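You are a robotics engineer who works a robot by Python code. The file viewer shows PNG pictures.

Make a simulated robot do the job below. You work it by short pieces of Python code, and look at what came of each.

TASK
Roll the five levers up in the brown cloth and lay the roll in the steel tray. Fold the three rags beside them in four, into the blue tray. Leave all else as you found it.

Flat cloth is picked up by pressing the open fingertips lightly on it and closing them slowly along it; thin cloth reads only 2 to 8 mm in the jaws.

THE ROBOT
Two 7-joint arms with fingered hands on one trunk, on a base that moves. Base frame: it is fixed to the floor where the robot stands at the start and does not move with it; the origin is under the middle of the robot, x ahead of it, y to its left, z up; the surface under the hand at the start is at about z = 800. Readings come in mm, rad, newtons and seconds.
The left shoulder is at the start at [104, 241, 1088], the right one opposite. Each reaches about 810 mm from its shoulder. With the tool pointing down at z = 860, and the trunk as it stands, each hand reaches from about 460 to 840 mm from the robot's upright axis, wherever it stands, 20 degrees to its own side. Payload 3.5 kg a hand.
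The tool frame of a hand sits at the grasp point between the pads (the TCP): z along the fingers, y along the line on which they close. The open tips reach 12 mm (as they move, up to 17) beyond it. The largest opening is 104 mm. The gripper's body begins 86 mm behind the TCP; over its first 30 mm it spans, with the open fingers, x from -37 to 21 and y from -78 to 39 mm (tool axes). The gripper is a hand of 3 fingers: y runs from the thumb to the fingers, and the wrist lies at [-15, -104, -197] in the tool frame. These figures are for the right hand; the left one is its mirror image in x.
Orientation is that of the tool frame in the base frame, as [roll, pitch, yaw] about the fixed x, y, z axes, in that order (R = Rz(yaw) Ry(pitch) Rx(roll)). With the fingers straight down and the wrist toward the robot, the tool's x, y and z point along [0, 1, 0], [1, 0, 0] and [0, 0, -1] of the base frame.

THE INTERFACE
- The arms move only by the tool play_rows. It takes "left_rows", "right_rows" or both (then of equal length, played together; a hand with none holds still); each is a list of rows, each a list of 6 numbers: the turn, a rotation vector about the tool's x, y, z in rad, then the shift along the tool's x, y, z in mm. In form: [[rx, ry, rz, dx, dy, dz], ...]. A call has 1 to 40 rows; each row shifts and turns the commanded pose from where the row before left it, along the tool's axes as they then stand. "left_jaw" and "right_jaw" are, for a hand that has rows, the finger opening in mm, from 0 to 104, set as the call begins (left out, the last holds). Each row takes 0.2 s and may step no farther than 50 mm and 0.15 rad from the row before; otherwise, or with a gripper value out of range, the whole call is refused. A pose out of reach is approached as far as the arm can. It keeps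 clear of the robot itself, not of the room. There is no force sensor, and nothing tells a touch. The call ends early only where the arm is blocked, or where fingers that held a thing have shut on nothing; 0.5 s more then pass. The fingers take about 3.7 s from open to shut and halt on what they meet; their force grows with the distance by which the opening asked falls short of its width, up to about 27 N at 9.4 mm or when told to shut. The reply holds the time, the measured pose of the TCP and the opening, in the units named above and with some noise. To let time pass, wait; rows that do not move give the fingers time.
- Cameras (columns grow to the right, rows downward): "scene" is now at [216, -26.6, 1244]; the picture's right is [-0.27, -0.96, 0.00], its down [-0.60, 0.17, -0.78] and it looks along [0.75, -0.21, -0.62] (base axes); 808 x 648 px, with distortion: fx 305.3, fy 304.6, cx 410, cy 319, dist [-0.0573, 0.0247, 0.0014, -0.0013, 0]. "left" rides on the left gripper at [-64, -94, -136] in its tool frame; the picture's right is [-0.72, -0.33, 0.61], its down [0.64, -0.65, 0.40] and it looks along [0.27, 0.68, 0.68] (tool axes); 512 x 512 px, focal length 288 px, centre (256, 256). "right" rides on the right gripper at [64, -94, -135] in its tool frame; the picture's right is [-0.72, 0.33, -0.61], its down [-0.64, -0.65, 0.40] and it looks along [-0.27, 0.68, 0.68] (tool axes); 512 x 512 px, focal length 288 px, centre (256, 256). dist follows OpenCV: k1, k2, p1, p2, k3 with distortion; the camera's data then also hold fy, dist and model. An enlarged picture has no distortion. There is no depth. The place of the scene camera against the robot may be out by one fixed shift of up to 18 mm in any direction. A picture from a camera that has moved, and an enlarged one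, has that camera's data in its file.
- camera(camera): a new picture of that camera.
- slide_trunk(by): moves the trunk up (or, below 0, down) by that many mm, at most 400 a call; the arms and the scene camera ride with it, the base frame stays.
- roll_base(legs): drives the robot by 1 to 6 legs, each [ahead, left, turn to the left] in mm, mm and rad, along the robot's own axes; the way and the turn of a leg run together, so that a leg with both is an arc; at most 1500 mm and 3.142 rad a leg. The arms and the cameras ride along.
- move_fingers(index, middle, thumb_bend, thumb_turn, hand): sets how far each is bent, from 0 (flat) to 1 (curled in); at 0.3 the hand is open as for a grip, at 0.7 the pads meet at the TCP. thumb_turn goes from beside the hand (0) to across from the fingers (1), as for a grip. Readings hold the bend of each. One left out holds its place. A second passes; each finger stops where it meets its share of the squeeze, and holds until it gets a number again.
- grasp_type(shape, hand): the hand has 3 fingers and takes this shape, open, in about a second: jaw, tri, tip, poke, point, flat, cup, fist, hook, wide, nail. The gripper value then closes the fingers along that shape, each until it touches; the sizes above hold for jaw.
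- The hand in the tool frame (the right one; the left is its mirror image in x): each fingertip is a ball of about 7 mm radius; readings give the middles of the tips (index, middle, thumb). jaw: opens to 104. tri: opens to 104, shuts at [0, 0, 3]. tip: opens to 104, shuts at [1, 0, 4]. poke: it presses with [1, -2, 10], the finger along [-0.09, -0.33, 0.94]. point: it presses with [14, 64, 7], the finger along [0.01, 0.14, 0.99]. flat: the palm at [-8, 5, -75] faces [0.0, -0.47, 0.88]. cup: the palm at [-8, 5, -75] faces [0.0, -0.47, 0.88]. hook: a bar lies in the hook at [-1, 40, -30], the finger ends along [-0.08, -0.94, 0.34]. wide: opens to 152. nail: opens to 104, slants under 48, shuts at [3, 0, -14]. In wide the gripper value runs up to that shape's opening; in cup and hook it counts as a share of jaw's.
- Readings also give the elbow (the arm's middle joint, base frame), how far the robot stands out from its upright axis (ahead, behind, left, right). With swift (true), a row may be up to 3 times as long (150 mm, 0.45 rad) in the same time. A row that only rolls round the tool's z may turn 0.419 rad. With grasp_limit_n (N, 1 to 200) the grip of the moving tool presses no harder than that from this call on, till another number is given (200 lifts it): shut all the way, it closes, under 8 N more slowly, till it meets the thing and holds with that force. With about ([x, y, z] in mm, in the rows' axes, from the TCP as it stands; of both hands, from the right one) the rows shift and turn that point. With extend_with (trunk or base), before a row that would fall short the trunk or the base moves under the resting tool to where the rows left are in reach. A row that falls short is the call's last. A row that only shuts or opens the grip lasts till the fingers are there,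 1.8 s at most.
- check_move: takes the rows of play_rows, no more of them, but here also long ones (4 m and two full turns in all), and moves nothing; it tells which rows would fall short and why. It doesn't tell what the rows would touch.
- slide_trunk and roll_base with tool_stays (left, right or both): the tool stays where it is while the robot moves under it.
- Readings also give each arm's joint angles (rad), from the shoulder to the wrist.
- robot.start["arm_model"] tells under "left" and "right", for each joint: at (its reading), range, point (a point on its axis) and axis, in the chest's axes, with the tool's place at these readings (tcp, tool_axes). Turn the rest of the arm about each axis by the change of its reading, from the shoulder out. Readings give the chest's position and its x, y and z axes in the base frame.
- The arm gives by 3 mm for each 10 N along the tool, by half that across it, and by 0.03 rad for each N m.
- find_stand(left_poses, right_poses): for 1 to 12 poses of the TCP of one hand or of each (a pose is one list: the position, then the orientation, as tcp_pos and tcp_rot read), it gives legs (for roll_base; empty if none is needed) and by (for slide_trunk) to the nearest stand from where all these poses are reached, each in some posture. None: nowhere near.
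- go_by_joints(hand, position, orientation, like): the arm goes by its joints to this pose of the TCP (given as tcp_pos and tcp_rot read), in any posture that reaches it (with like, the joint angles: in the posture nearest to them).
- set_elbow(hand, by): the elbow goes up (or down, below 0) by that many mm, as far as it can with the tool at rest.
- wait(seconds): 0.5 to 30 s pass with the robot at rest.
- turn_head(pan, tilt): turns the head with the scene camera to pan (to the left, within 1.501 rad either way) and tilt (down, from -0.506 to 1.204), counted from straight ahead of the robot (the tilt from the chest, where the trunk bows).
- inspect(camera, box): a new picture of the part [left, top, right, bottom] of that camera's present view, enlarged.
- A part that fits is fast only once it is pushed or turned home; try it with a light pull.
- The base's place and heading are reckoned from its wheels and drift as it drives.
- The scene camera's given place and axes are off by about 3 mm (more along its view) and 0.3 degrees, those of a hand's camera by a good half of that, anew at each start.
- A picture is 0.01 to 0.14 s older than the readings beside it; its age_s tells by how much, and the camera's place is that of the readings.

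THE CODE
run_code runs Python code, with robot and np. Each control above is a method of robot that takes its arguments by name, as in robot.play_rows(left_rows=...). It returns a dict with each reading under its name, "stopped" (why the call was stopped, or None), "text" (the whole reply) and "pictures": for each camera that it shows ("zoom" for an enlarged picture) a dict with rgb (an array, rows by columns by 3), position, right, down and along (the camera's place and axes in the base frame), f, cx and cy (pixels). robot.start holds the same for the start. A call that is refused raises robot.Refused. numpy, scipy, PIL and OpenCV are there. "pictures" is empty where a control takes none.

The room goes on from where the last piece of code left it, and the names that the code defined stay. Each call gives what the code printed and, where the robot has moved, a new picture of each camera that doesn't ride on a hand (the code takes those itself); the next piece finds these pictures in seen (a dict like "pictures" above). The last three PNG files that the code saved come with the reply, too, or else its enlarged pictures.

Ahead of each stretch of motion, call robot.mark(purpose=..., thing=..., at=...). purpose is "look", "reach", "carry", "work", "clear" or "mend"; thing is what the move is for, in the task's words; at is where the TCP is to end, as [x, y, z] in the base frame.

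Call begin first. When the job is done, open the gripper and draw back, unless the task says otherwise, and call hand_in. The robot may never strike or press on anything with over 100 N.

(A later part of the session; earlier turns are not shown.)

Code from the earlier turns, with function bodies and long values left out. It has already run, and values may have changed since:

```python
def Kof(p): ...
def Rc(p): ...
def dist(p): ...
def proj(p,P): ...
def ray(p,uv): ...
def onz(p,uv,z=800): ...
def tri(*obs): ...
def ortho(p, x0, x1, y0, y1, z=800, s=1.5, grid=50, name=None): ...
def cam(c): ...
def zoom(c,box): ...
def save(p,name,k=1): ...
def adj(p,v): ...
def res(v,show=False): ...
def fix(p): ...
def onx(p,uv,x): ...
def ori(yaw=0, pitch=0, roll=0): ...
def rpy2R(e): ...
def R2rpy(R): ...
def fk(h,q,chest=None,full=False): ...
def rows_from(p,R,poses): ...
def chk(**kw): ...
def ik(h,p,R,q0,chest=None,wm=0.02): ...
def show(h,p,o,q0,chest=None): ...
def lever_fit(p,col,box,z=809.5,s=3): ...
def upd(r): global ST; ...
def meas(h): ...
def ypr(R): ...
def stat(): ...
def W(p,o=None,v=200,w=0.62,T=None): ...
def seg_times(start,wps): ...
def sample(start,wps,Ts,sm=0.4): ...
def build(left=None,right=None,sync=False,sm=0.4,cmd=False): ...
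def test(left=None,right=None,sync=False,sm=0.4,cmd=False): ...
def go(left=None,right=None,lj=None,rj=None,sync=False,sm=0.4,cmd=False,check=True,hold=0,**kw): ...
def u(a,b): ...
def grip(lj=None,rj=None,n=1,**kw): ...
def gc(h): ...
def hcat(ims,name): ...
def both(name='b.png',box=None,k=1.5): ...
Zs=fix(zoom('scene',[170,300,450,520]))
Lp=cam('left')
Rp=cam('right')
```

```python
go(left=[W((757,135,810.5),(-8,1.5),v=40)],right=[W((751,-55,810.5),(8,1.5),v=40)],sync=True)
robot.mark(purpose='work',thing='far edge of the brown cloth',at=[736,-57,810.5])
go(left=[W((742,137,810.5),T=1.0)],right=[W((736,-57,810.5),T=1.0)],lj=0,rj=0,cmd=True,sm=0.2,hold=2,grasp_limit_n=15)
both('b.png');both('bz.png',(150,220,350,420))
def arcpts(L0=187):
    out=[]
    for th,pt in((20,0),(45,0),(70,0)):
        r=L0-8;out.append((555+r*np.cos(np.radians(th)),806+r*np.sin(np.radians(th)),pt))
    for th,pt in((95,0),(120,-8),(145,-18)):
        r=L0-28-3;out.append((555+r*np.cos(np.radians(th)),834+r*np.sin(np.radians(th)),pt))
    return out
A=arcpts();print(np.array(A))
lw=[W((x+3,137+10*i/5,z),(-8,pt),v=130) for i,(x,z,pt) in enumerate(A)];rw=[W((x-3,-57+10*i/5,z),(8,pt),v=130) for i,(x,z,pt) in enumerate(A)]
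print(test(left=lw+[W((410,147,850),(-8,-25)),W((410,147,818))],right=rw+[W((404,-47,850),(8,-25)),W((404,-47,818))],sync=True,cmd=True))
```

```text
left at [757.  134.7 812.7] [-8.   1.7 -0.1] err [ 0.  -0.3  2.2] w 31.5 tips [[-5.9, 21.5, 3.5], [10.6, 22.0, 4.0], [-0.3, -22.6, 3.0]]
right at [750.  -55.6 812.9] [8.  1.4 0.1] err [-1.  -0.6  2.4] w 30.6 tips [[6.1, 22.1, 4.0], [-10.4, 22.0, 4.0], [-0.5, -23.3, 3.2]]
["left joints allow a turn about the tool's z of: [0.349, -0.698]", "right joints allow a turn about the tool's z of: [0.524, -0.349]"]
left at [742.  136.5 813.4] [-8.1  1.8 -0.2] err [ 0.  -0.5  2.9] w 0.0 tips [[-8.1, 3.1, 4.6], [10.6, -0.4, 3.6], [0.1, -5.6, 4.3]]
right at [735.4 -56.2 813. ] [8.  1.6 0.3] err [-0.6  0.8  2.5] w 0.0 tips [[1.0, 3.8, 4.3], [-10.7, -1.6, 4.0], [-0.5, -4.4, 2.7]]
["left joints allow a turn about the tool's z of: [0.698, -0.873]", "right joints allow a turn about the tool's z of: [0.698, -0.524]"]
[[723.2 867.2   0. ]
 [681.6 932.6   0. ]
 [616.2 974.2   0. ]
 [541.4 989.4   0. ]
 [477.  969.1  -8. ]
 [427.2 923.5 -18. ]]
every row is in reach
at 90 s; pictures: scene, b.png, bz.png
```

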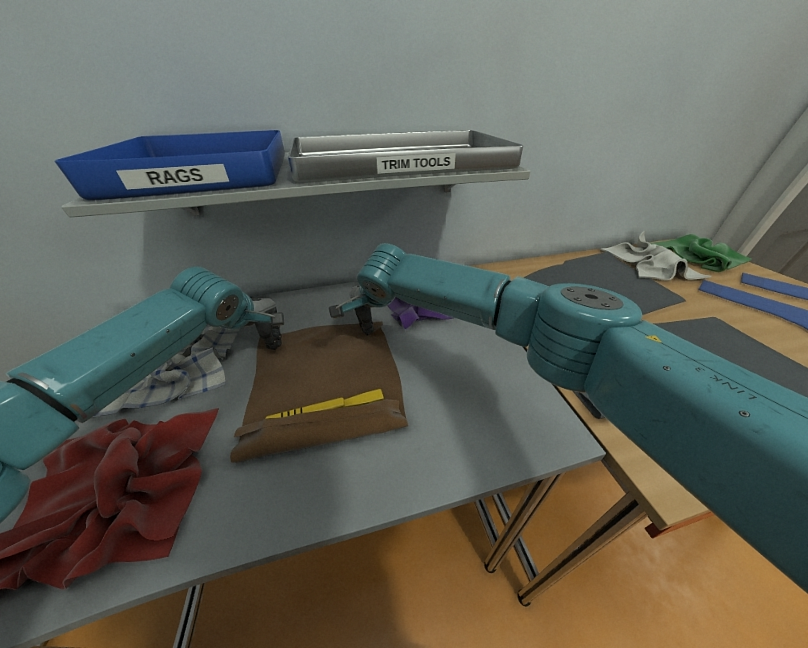

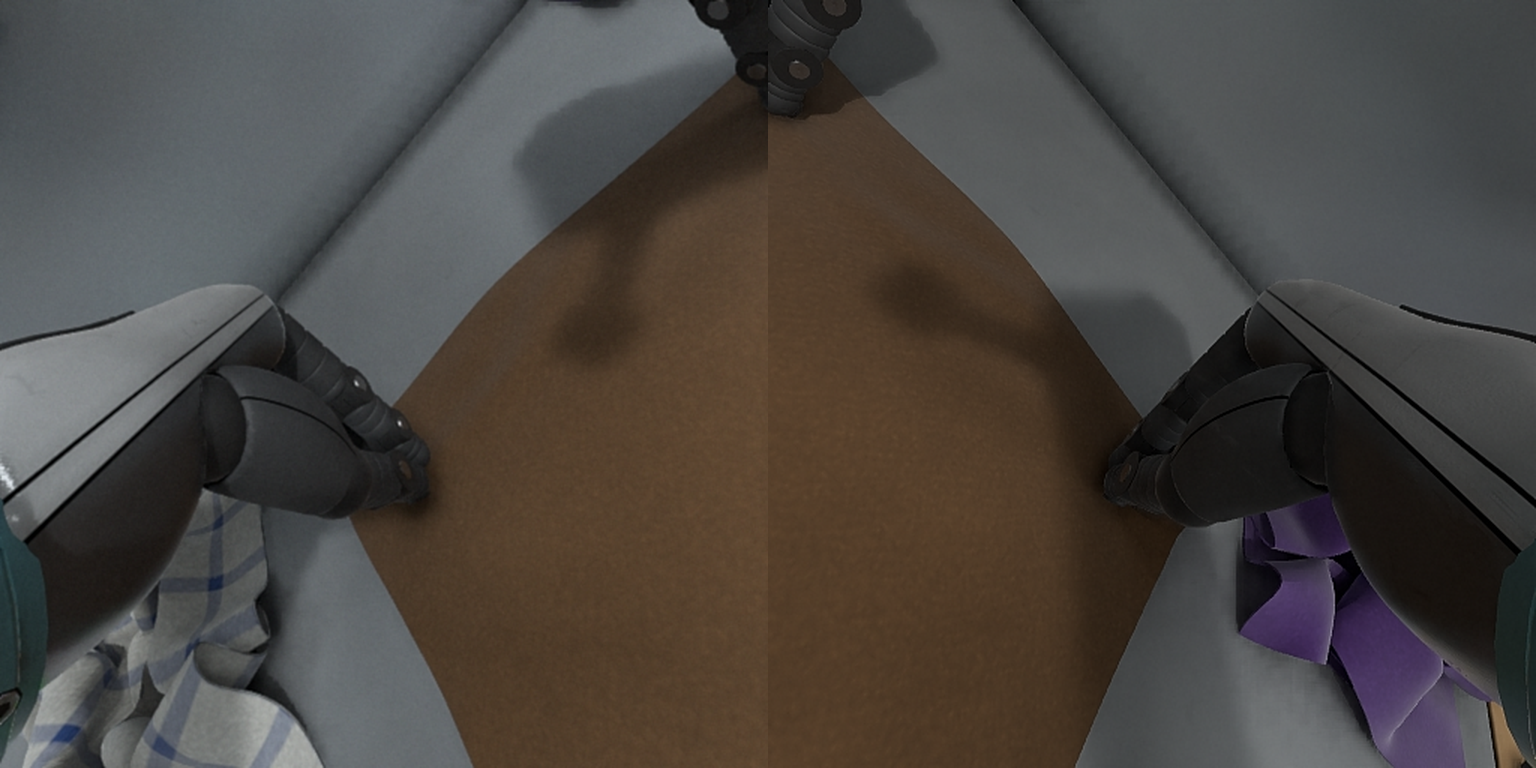

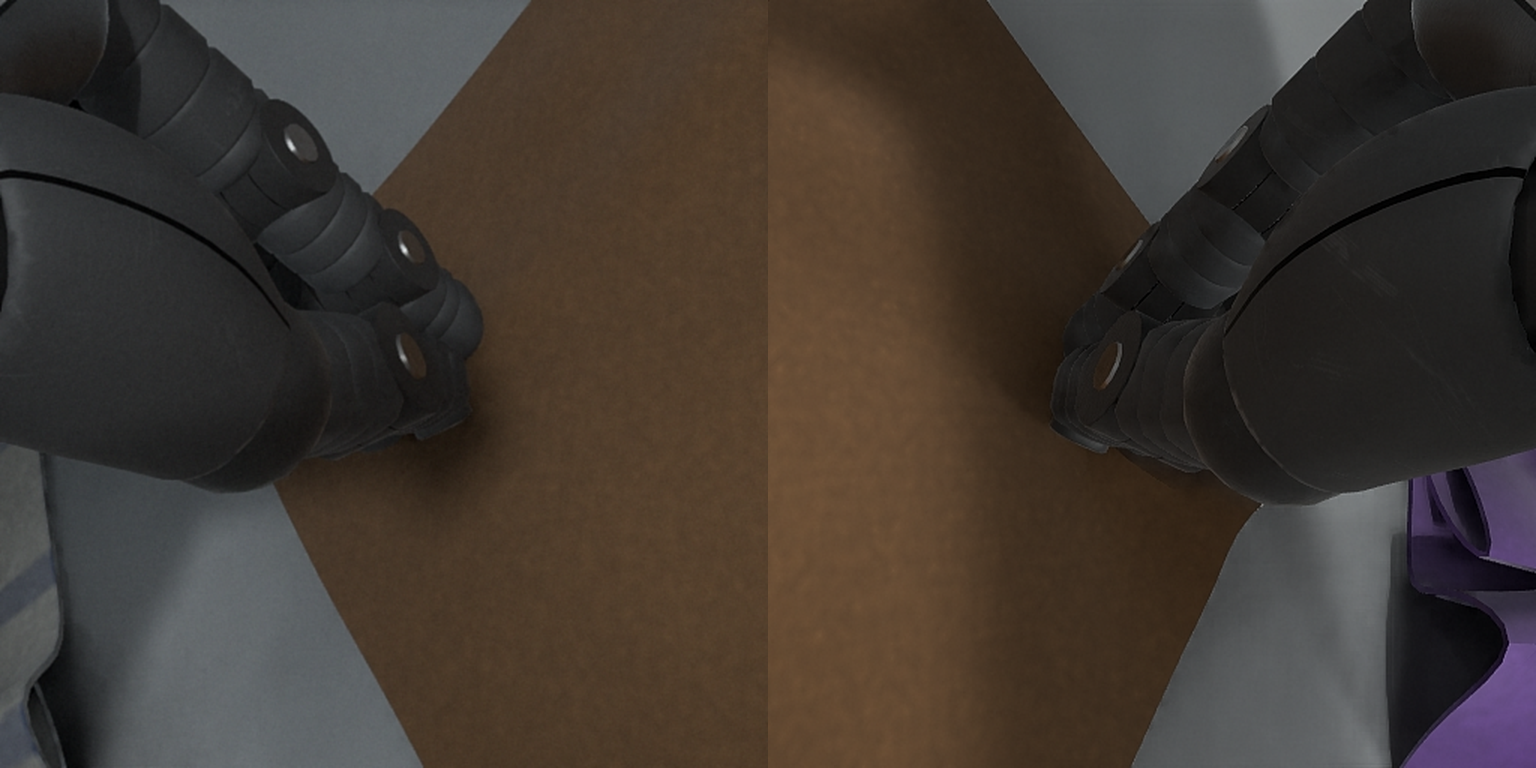

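```python
robot.mark(purpose='mend',thing='far edge of the brown cloth',at=[745,-55,810])
go(left=[W((742,137,822),v=60)],right=[W((736,-57,822),v=60)],cmd=True,sm=0.2)
Lp=cam('left');Rp=cam('right')
hcat([ortho(p,680,820,-120,210,z=801.5,s=2.4,grid=20) for p in(Lp,Rp)],'o1.png');both('bz.png',(150,220,350,420))
```

```text
left at [742.4 137.  822.1] [-8.   1.7 -0.1] err [0.4 0.  0.1] w 0.0 tips [[-8.0, 1.8, 3.4], [11.4, -2.1, 4.1], [-0.2, -2.4, 2.2]]
right at [736.5 -57.8 821.4] [8.  1.5 0.2] err [ 0.5 -0.8 -0.6] w 0.0 tips [[1.3, 3.3, 3.7], [-10.7, -1.6, 4.0], [-0.5, -5.5, 2.7]]
["left joints allow a turn about the tool's z of: [0.698, -0.873]", "right joints allow a turn about the tool's z of: [0.698, -0.524]"]
at 93 s; pictures: scene, o1.png, bz.png
```

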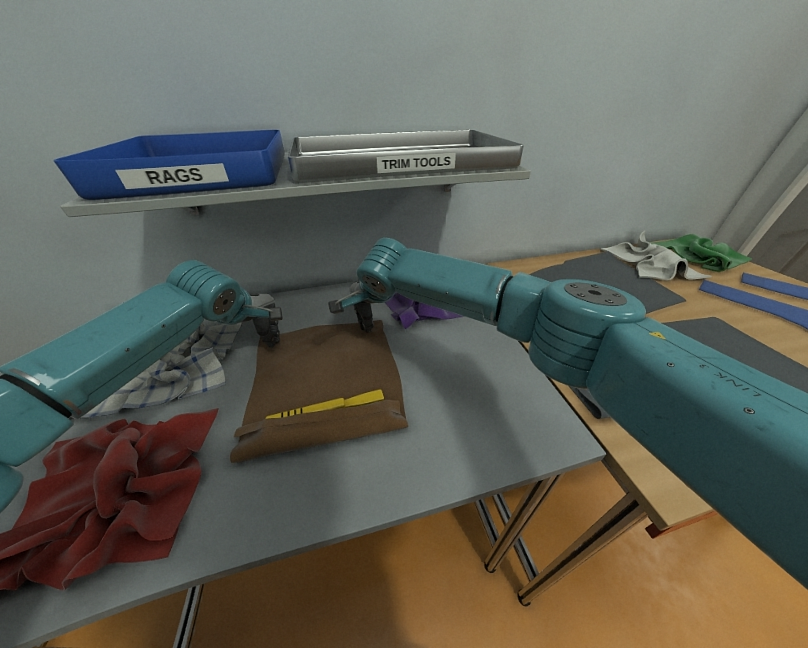

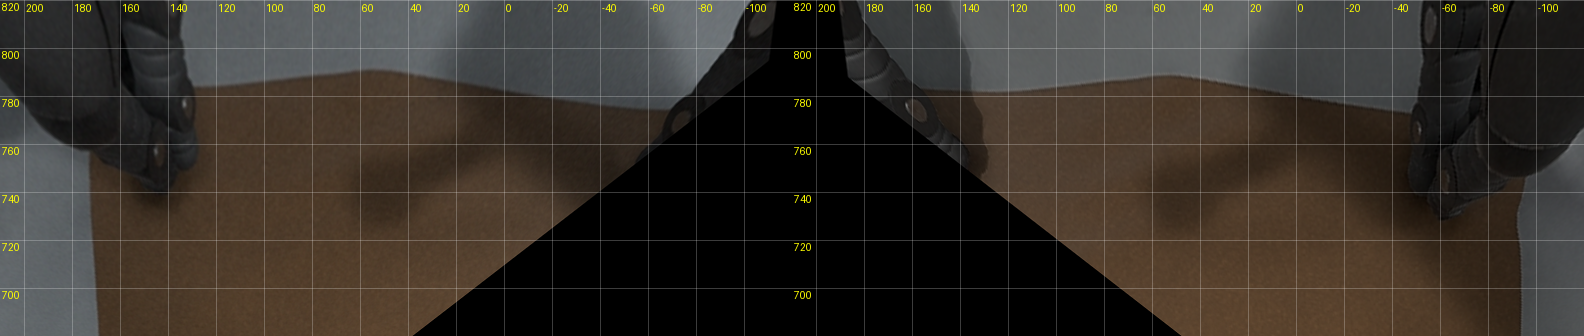

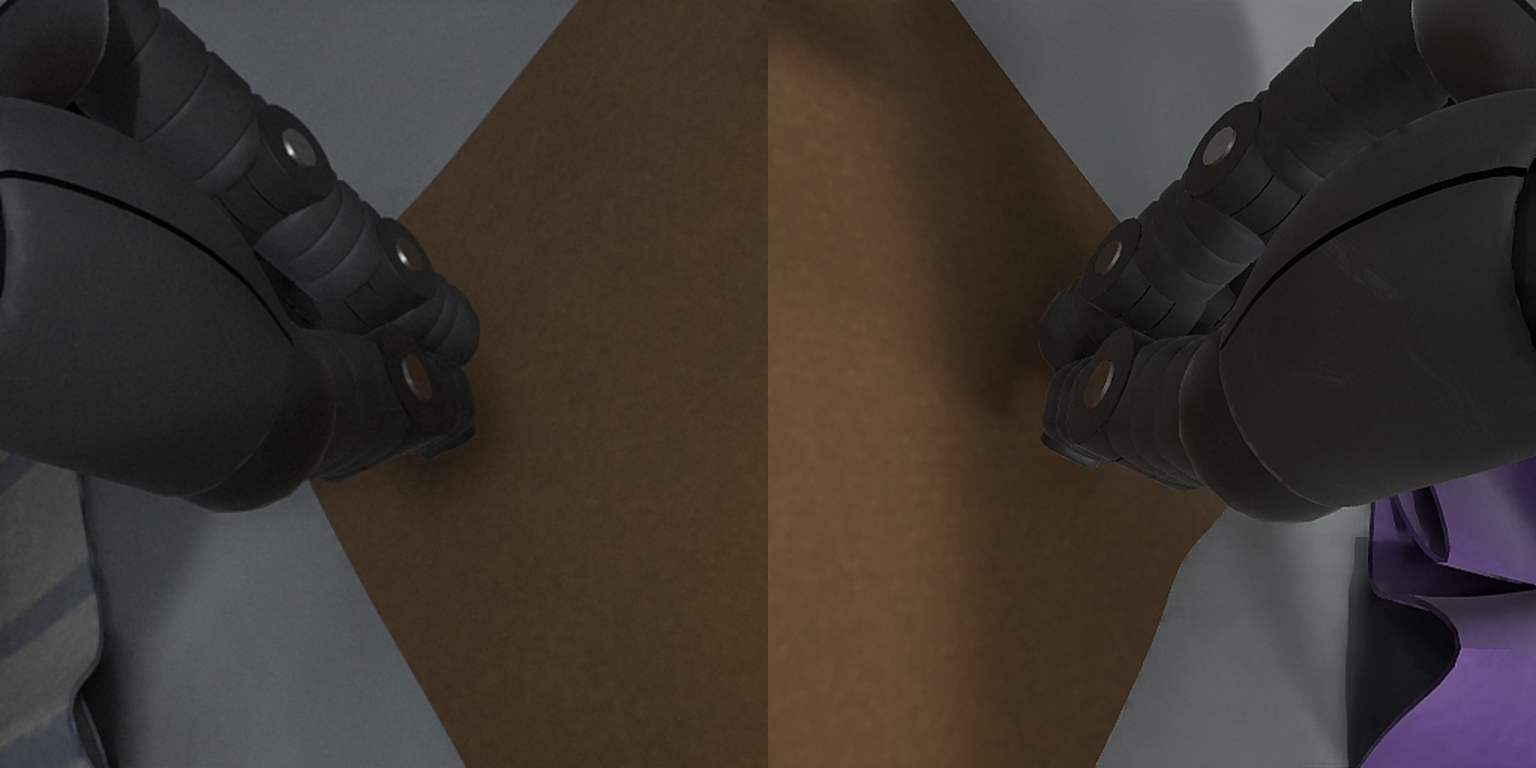

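```python
go(left=[W((745,135,822),T=1.3),W((745,135,810.5),v=35)],right=[W((735,-55,822),T=1.3),W((735,-55,810.5),v=35)],lj=46,rj=46,sync=True,sm=0.2)
robot.mark(purpose='work',thing='far edge of the brown cloth',at=[714,-58,810.5])
go(left=[W((724,138,810.5),T=1.6)],right=[W((714,-58,810.5),T=1.6)],lj=0,rj=0,cmd=True,sm=0.2,hold=2,grasp_limit_n=15)
both('b.png');both('bz.png',(150,220,350,420))
```

```text
left at [744.7 135.3 812.8] [-8.   1.7 -0.1] err [-0.3  0.3  2.3] w 46.0 tips [[-6.2, 29.3, 4.1], [10.6, 30.7, 4.2], [-0.2, -30.1, 3.9]]
right at [734.2 -54.9 813.3] [8.  1.6 0.2] err [-0.8  0.1  2.8] w 46.6 tips [[5.2, 29.3, 4.1], [-10.4, 29.9, 3.8], [0.1, -30.7, 3.6]]
["left joints allow a turn about the tool's z of: [0.524, -0.873]", "right joints allow a turn about the tool's z of: [0.698, -0.524]"]
left at [723.1 137.6 813.6] [-8.1  1.8 -0.2] err [-0.9 -0.4  3.1] w 0.0 tips [[-6.8, 3.2, 4.2], [11.0, 0.0, 5.1], [-0.1, -6.5, 4.8]]
right at [712.4 -56.9 813.7] [8.  1.6 0.3] err [-1.6  1.1  3.2] w 0.0 tips [[6.0, 4.2, 3.6], [-10.8, -0.2, 3.4], [0.0, -8.4, 3.8]]
["left joints allow a turn about the tool's z of: [0.873, -1.047]", "right joints allow a turn about the tool's z of: [0.873, -0.873]"]
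at 102 s; pictures: scene, b.png, bz.png
```

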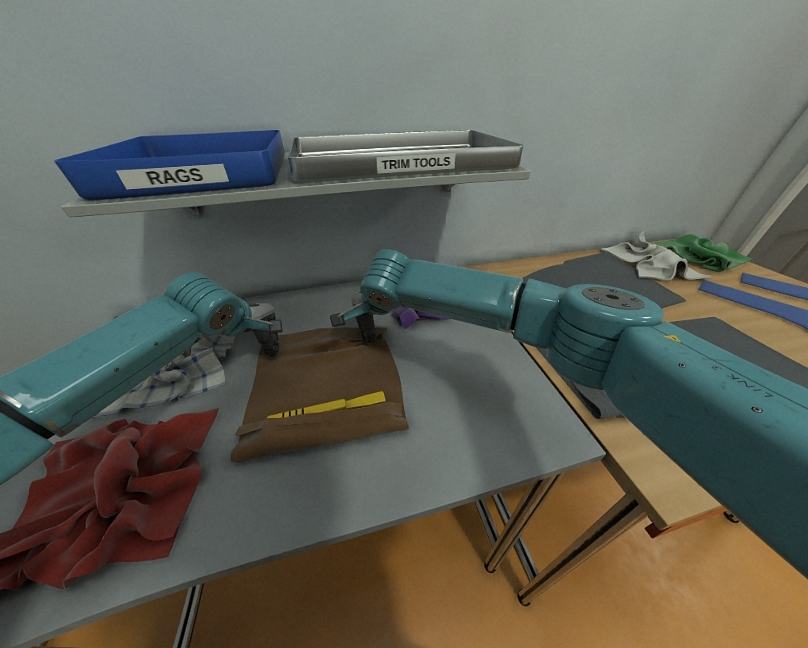

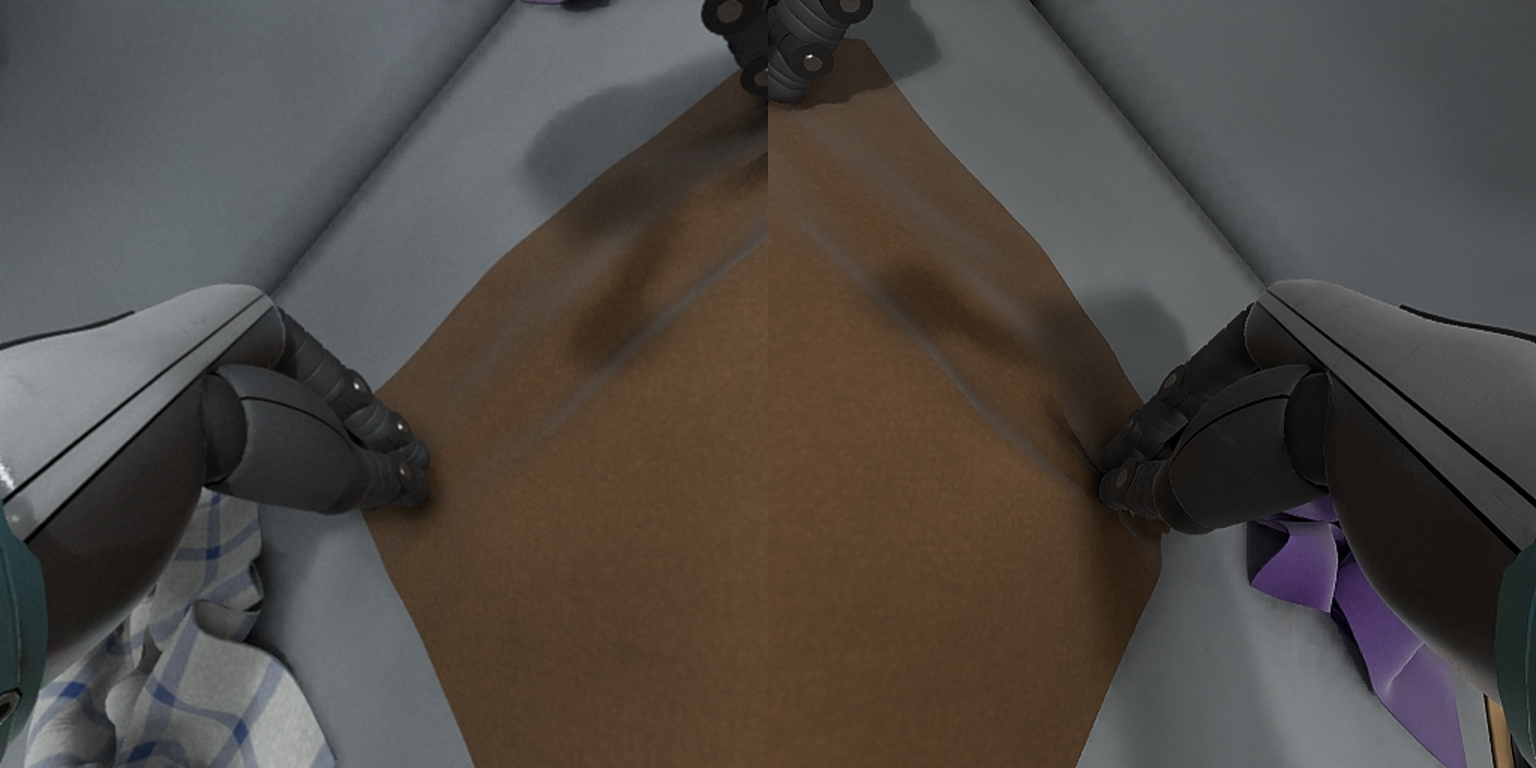

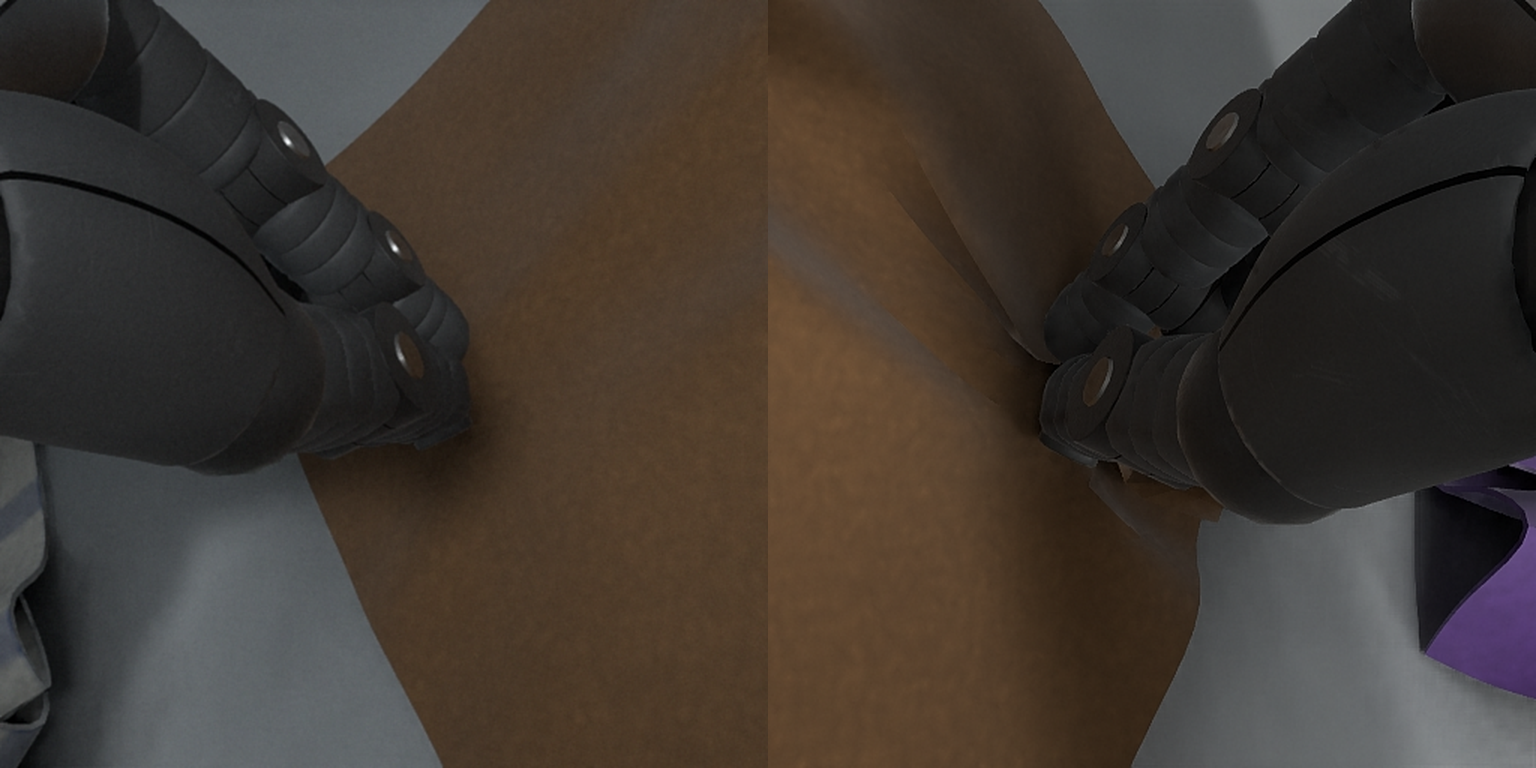

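```python
robot.mark(purpose='mend',thing='far edge of the brown cloth',at=[745,-55,821])
go(left=[W((726,138,821),(-8,-0.8),T=0.4),W((742,136,821),T=0.6)],right=[W((728,-56,811.5),(8,-0.8),T=1.0)],lj=36,rj=25,cmd=True,sm=0.2)
go(left=[W((750,135,821),T=0.6)],right=[W((730,-56,821),T=0.3),W((742,-55,821),T=0.3)],rj=36,cmd=True,sm=0.2)
Lp=cam('left');Rp=cam('right')
hcat([ortho(p,680,820,-120,210,z=801.5,s=2.4,grid=20) for p in(Lp,Rp)],'o1.png');both('b.png')
```

```text
left at [741.8 135.8 821. ] [-8.1 -0.7  0.1] err [-0.2 -0.2  0. ] w 34.1 tips [[-5.5, 25.0, 3.3], [11.0, 24.4, 4.3], [0.0, -25.6, 3.3]]
right at [726.3 -55.4 812.1] [ 8.  -0.3  0.2] err [-1.7  0.6  0.6] w 20.7 tips [[6.5, 12.2, 1.6], [-10.6, 13.4, 1.5], [1.6, -4.3, -1.4]]
["left joints allow a turn about the tool's z of: [0.524, -0.873]", "right joints allow a turn about the tool's z of: [0.698, -0.524]"]
left at [749.9 134.7 820.9] [-8.1 -0.7  0.1] err [-0.1 -0.3 -0.1] w 34.1 tips [[-5.5, 25.0, 3.3], [11.0, 24.4, 4.3], [0.0, -25.6, 3.3]]
right at [740.2 -55.  821.5] [ 8.  -0.3  0.2] err [-1.8  0.   0.5] w 37.6 tips [[6.5, 24.5, 3.9], [-10.5, 25.3, 3.3], [0.8, -26.0, 2.6]]
["left joints allow a turn about the tool's z of: [0.524, -0.698]", "right joints allow a turn about the tool's z of: [0.524, -0.524]"]
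at 105 s; pictures: scene, o1.png, b.png
```

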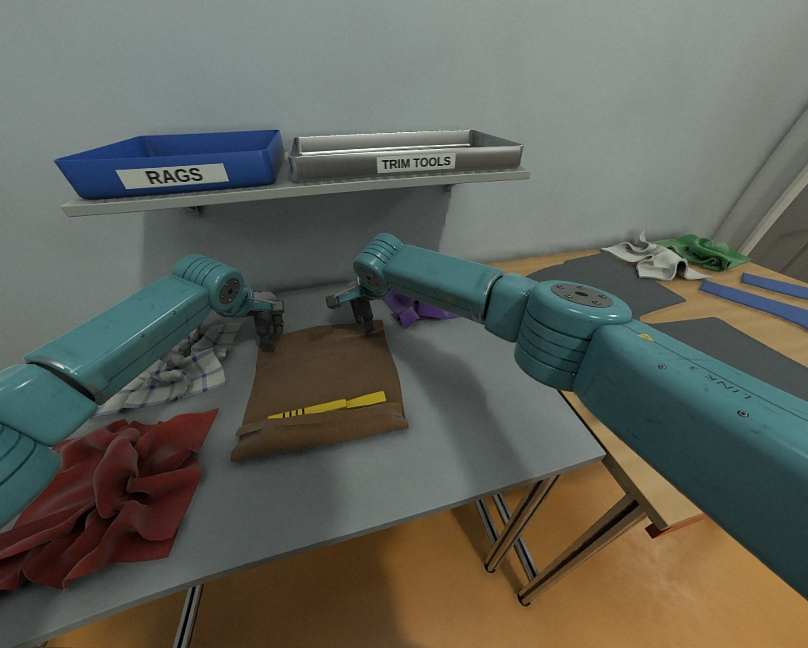

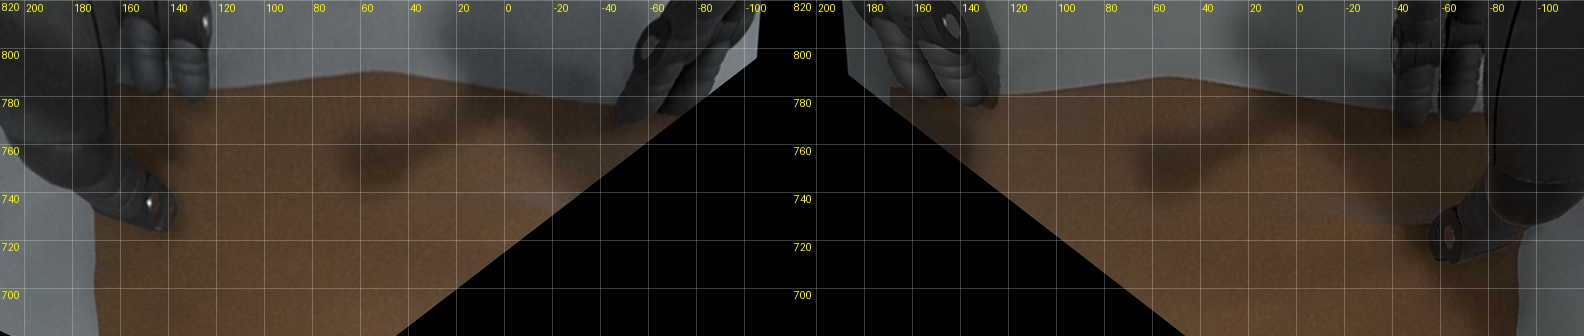

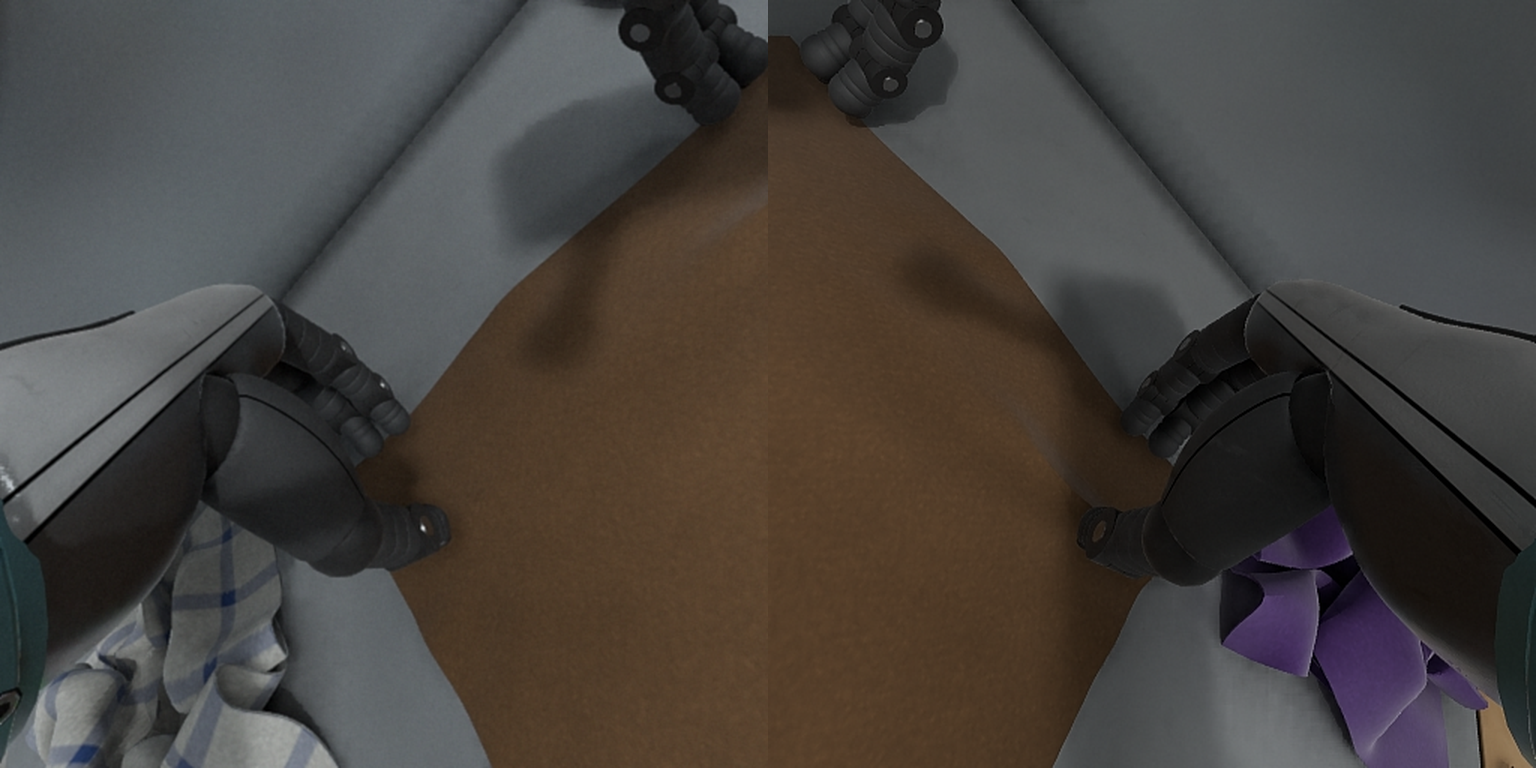

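```python
go(left=[W((750,135,811),(-8,-1.2),v=35)],right=[W((741,-55,811),(8,-1.2),v=35)],sync=True,sm=0.2)
robot.mark(purpose='work',thing='far edge of the brown cloth',at=[724,-57.5,811])
go(left=[W((733,137.5,811),T=1.3)],right=[W((724,-57.5,811),T=1.3)],lj=0,rj=0,cmd=True,sm=0.2,hold=2,grasp_limit_n=15)
both('b.png');both('bz.png',(150,220,350,420))
```

```text
left at [750.1 134.7 813.2] [-7.6 -1.   0.1] err [ 0.1 -0.3  2.2] w 34.1 tips [[-5.5, 25.0, 3.3], [11.0, 24.4, 4.3], [0.0, -25.6, 3.3]]
right at [741.  -54.7 813.4] [ 8.  -1.3  0.2] err [0.  0.3 2.4] w 37.6 tips [[6.5, 24.5, 3.9], [-10.5, 25.3, 3.3], [0.8, -26.0, 2.6]]
["left joints allow a turn about the tool's z of: [0.349, -0.698]", "right joints allow a turn about the tool's z of: [0.349, -0.349]"]
left at [732.3 135.2 812.7] [-7.7 -1.   0. ] err [-0.7 -2.3  1.7] w 0.0 tips [[-3.1, 3.8, 4.9], [11.9, 1.4, 3.9], [2.0, -6.9, 4.4]]
right at [723.8 -55.  813.4] [ 8.2 -1.3  0.4] err [-0.2  2.5  2.4] w 0.0 tips [[4.5, 0.8, 3.3], [-10.5, 2.0, 4.0], [-1.1, -10.3, 4.5]]
["left joints allow a turn about the tool's z of: [0.698, -0.873]", "right joints allow a turn about the tool's z of: [0.698, -0.524]"]
at 109 s; pictures: scene, b.png, bz.png
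```

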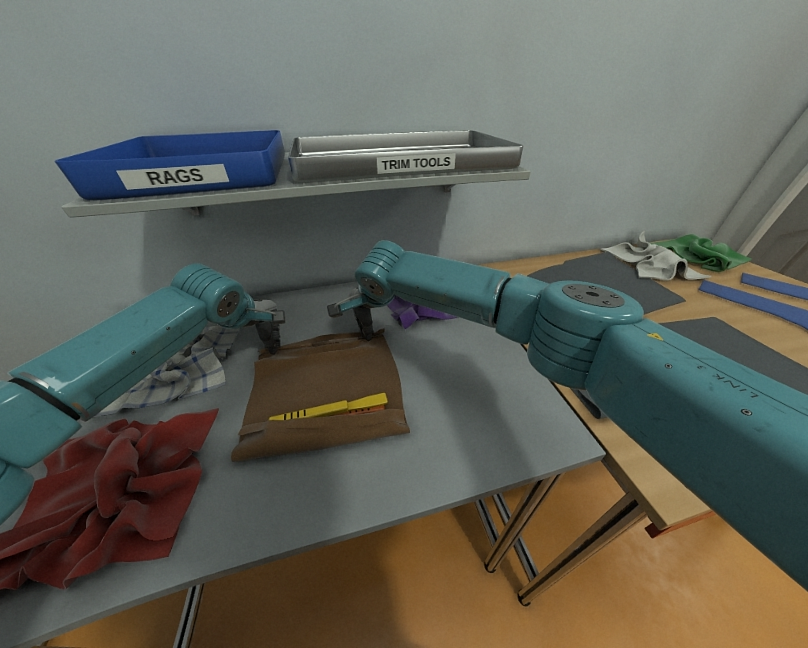

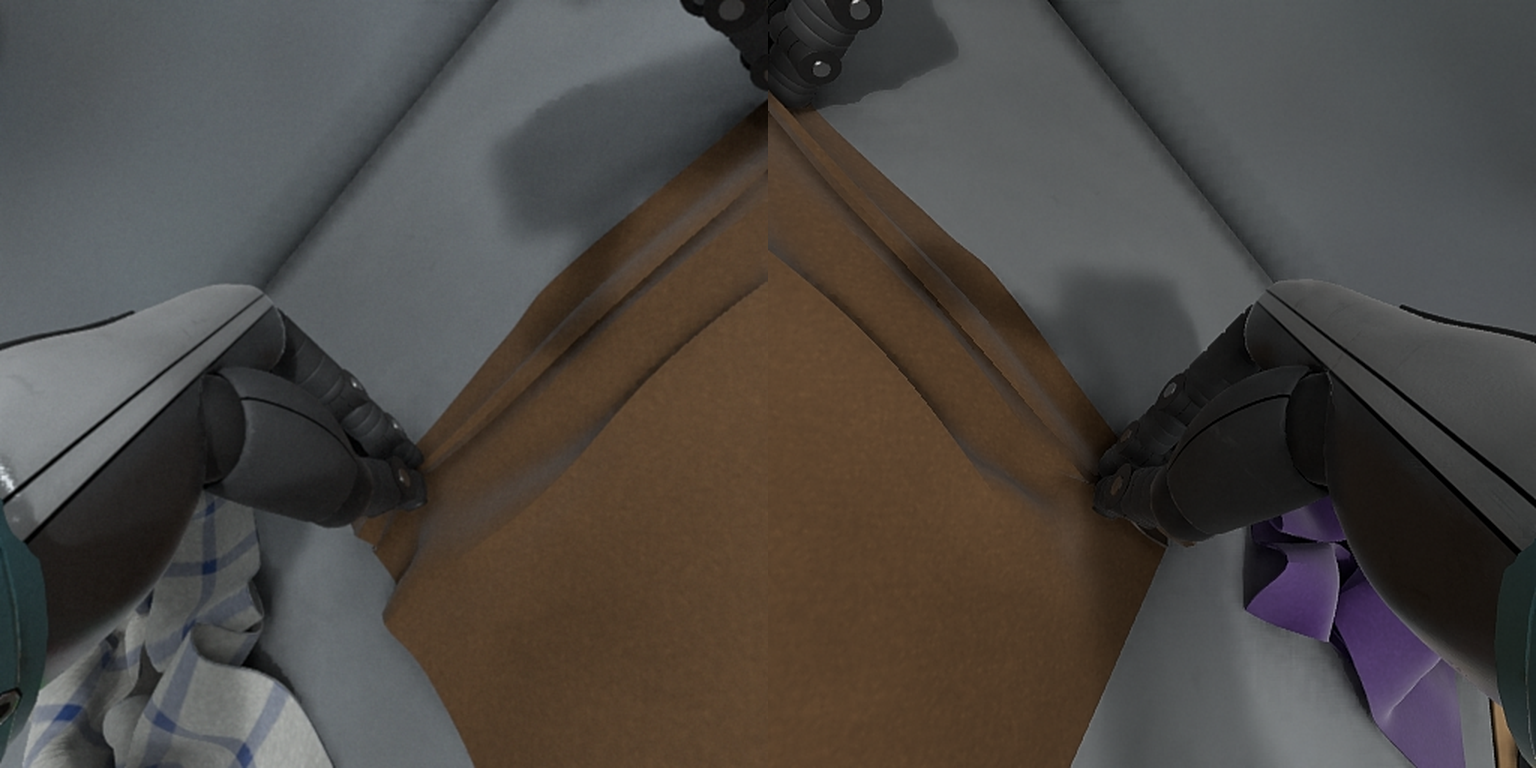

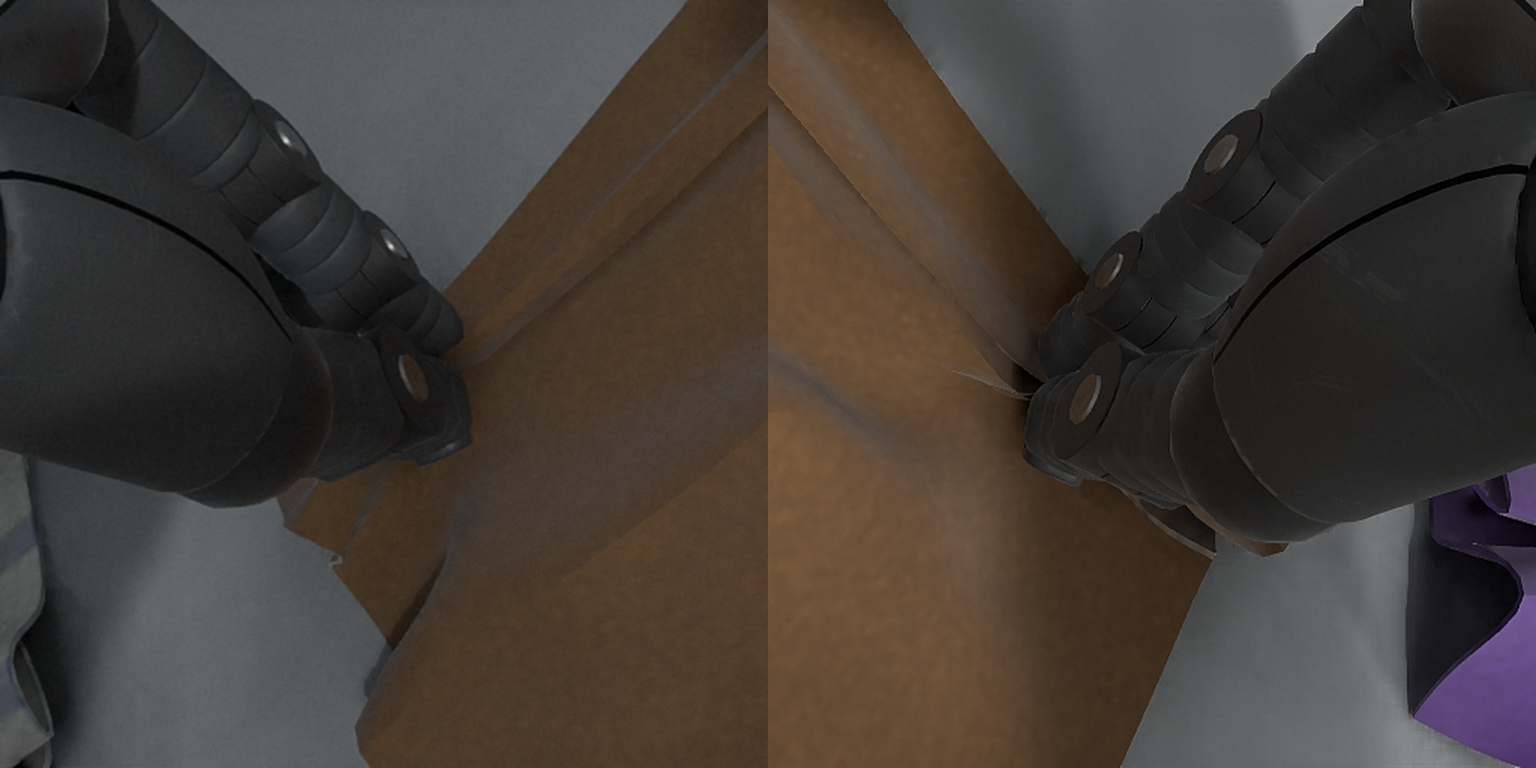

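```python
robot.mark(purpose='work',thing='brown cloth, winding it over the bundle',at=[715,-56,865])
go(left=[W((724,137,865),(-8,0),v=80)],right=[W((712,-56,865),(8,0),v=80)],cmd=True,sync=True)
both('b.png');save(fix(zoom('scene',[170,280,450,500])),'z.png')
```

```text
left at [723.5 136.7 864.4] [-7.9  0.2  0.1] err [-0.5 -0.3 -0.6] w 0.0 tips [[-3.1, 3.8, 4.9], [12.0, 1.3, 4.0], [2.0, -6.9, 4.4]]
right at [711.7 -54.1 865.1] [ 8.3 -0.4  0. ] err [-0.3  1.9  0.1] w 0.0 tips [[4.3, -0.8, 2.7], [-10.1, 0.0, 4.3], [-0.3, -11.4, 3.5]]
["left joints allow a turn about the tool's z of: [0.873, -1.047]", "right joints allow a turn about the tool's z of: [0.873, -0.873]"]
at 111 s; pictures: scene, b.png, z.png
```

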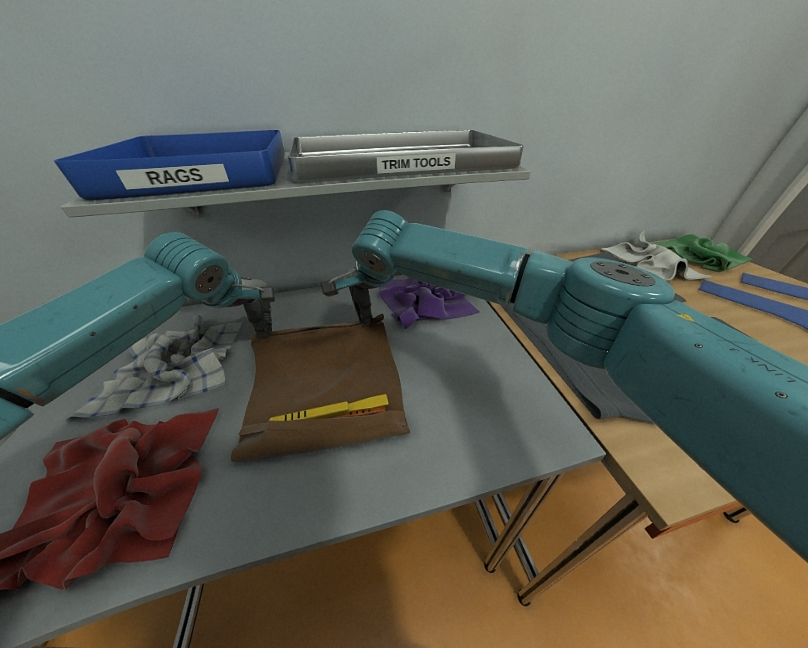

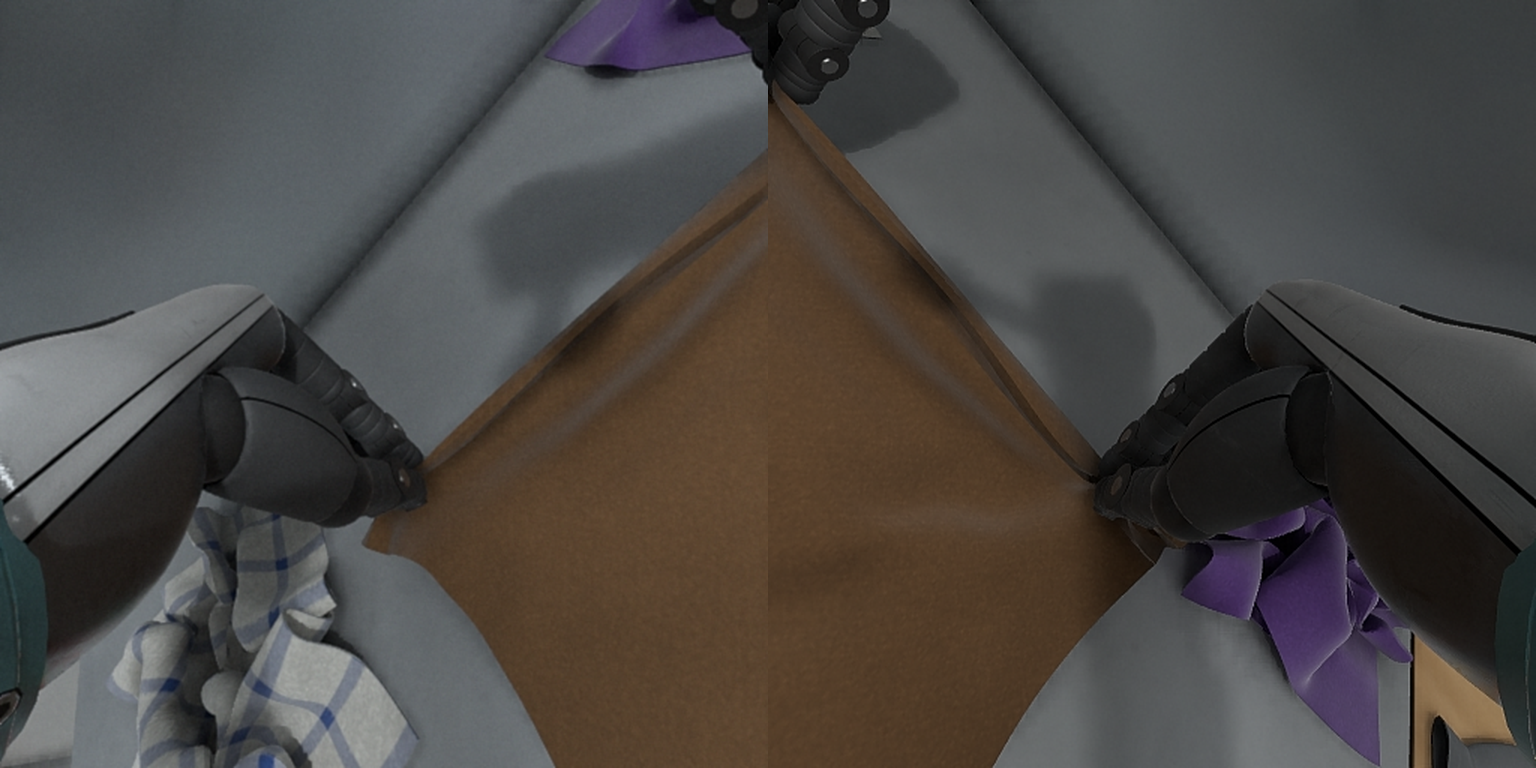

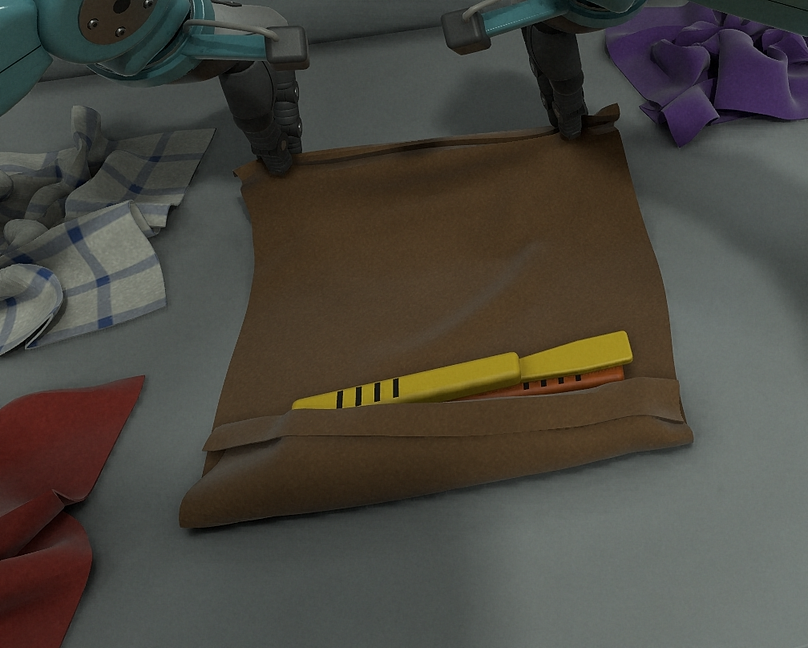

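```python
Zs=fix(zoom('scene',[170,280,450,500]))
hcat([ortho(Zs,450,600,-120,210,z=z,s=2.4,grid=20) for z in(803,828)],'o1.png')
def arc2(L,xc,ths):
    out=[]
    for th,pt in ths:
        if th<=90: r=L-7;out.append((xc+r*np.cos(np.radians(th)),806+r*np.sin(np.radians(th)),pt))
        else: r=L-28-4;out.append((xc+r*np.cos(np.radians(th)),834+r*np.sin(np.radians(th)),pt))
    return out
ths=((42,0),(66,0),(91,0),(115,-6))
AL=arc2(198,555,ths);AR=arc2(178,550,ths);print(np.array(AL),np.array(AR))
go(left=[W((x,138+8*i/3,z),(-8,pt),v=130) for i,(x,z,pt) in enumerate(AL)],right=[W((x,-54+8*i/3,z),(8,pt),v=130) for i,(x,z,pt) in enumerate(AR)],cmd=True,sync=True)
both('b.png');save(fix(zoom('scene',[170,280,450,540])),'z.png')
```

```text
[[ 696.9  933.8    0. ]
 [ 632.7  980.5    0. ]
 [ 552.1 1000.     0. ]
 [ 484.8  984.4   -6. ]] [[677.1 920.4   0. ]
 [619.6 962.2   0. ]
 [547.5 980.    0. ]
 [488.3 966.3  -6. ]]
left at [484.7 144.7 983.7] [-7.7 -5.9  0. ] err [-0.1 -1.3 -0.7] w 0.0 tips [[-3.1, 3.8, 4.9], [12.1, 0.8, 3.7], [2.0, -6.9, 4.4]]
right at [489.  -45.1 967.7] [ 8.2 -6.   0. ] err [0.7 0.9 1.4] w 0.0 tips [[4.3, -0.8, 2.7], [-10.1, 0.0, 4.3], [-0.3, -11.4, 3.5]]
["left joints allow a turn about the tool's z of: [3.665, -2.443]", "right joints allow a turn about the tool's z of: [2.443, -2.967]"]
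at 115 s; pictures: scene, o1.png, b.png, z.png
```

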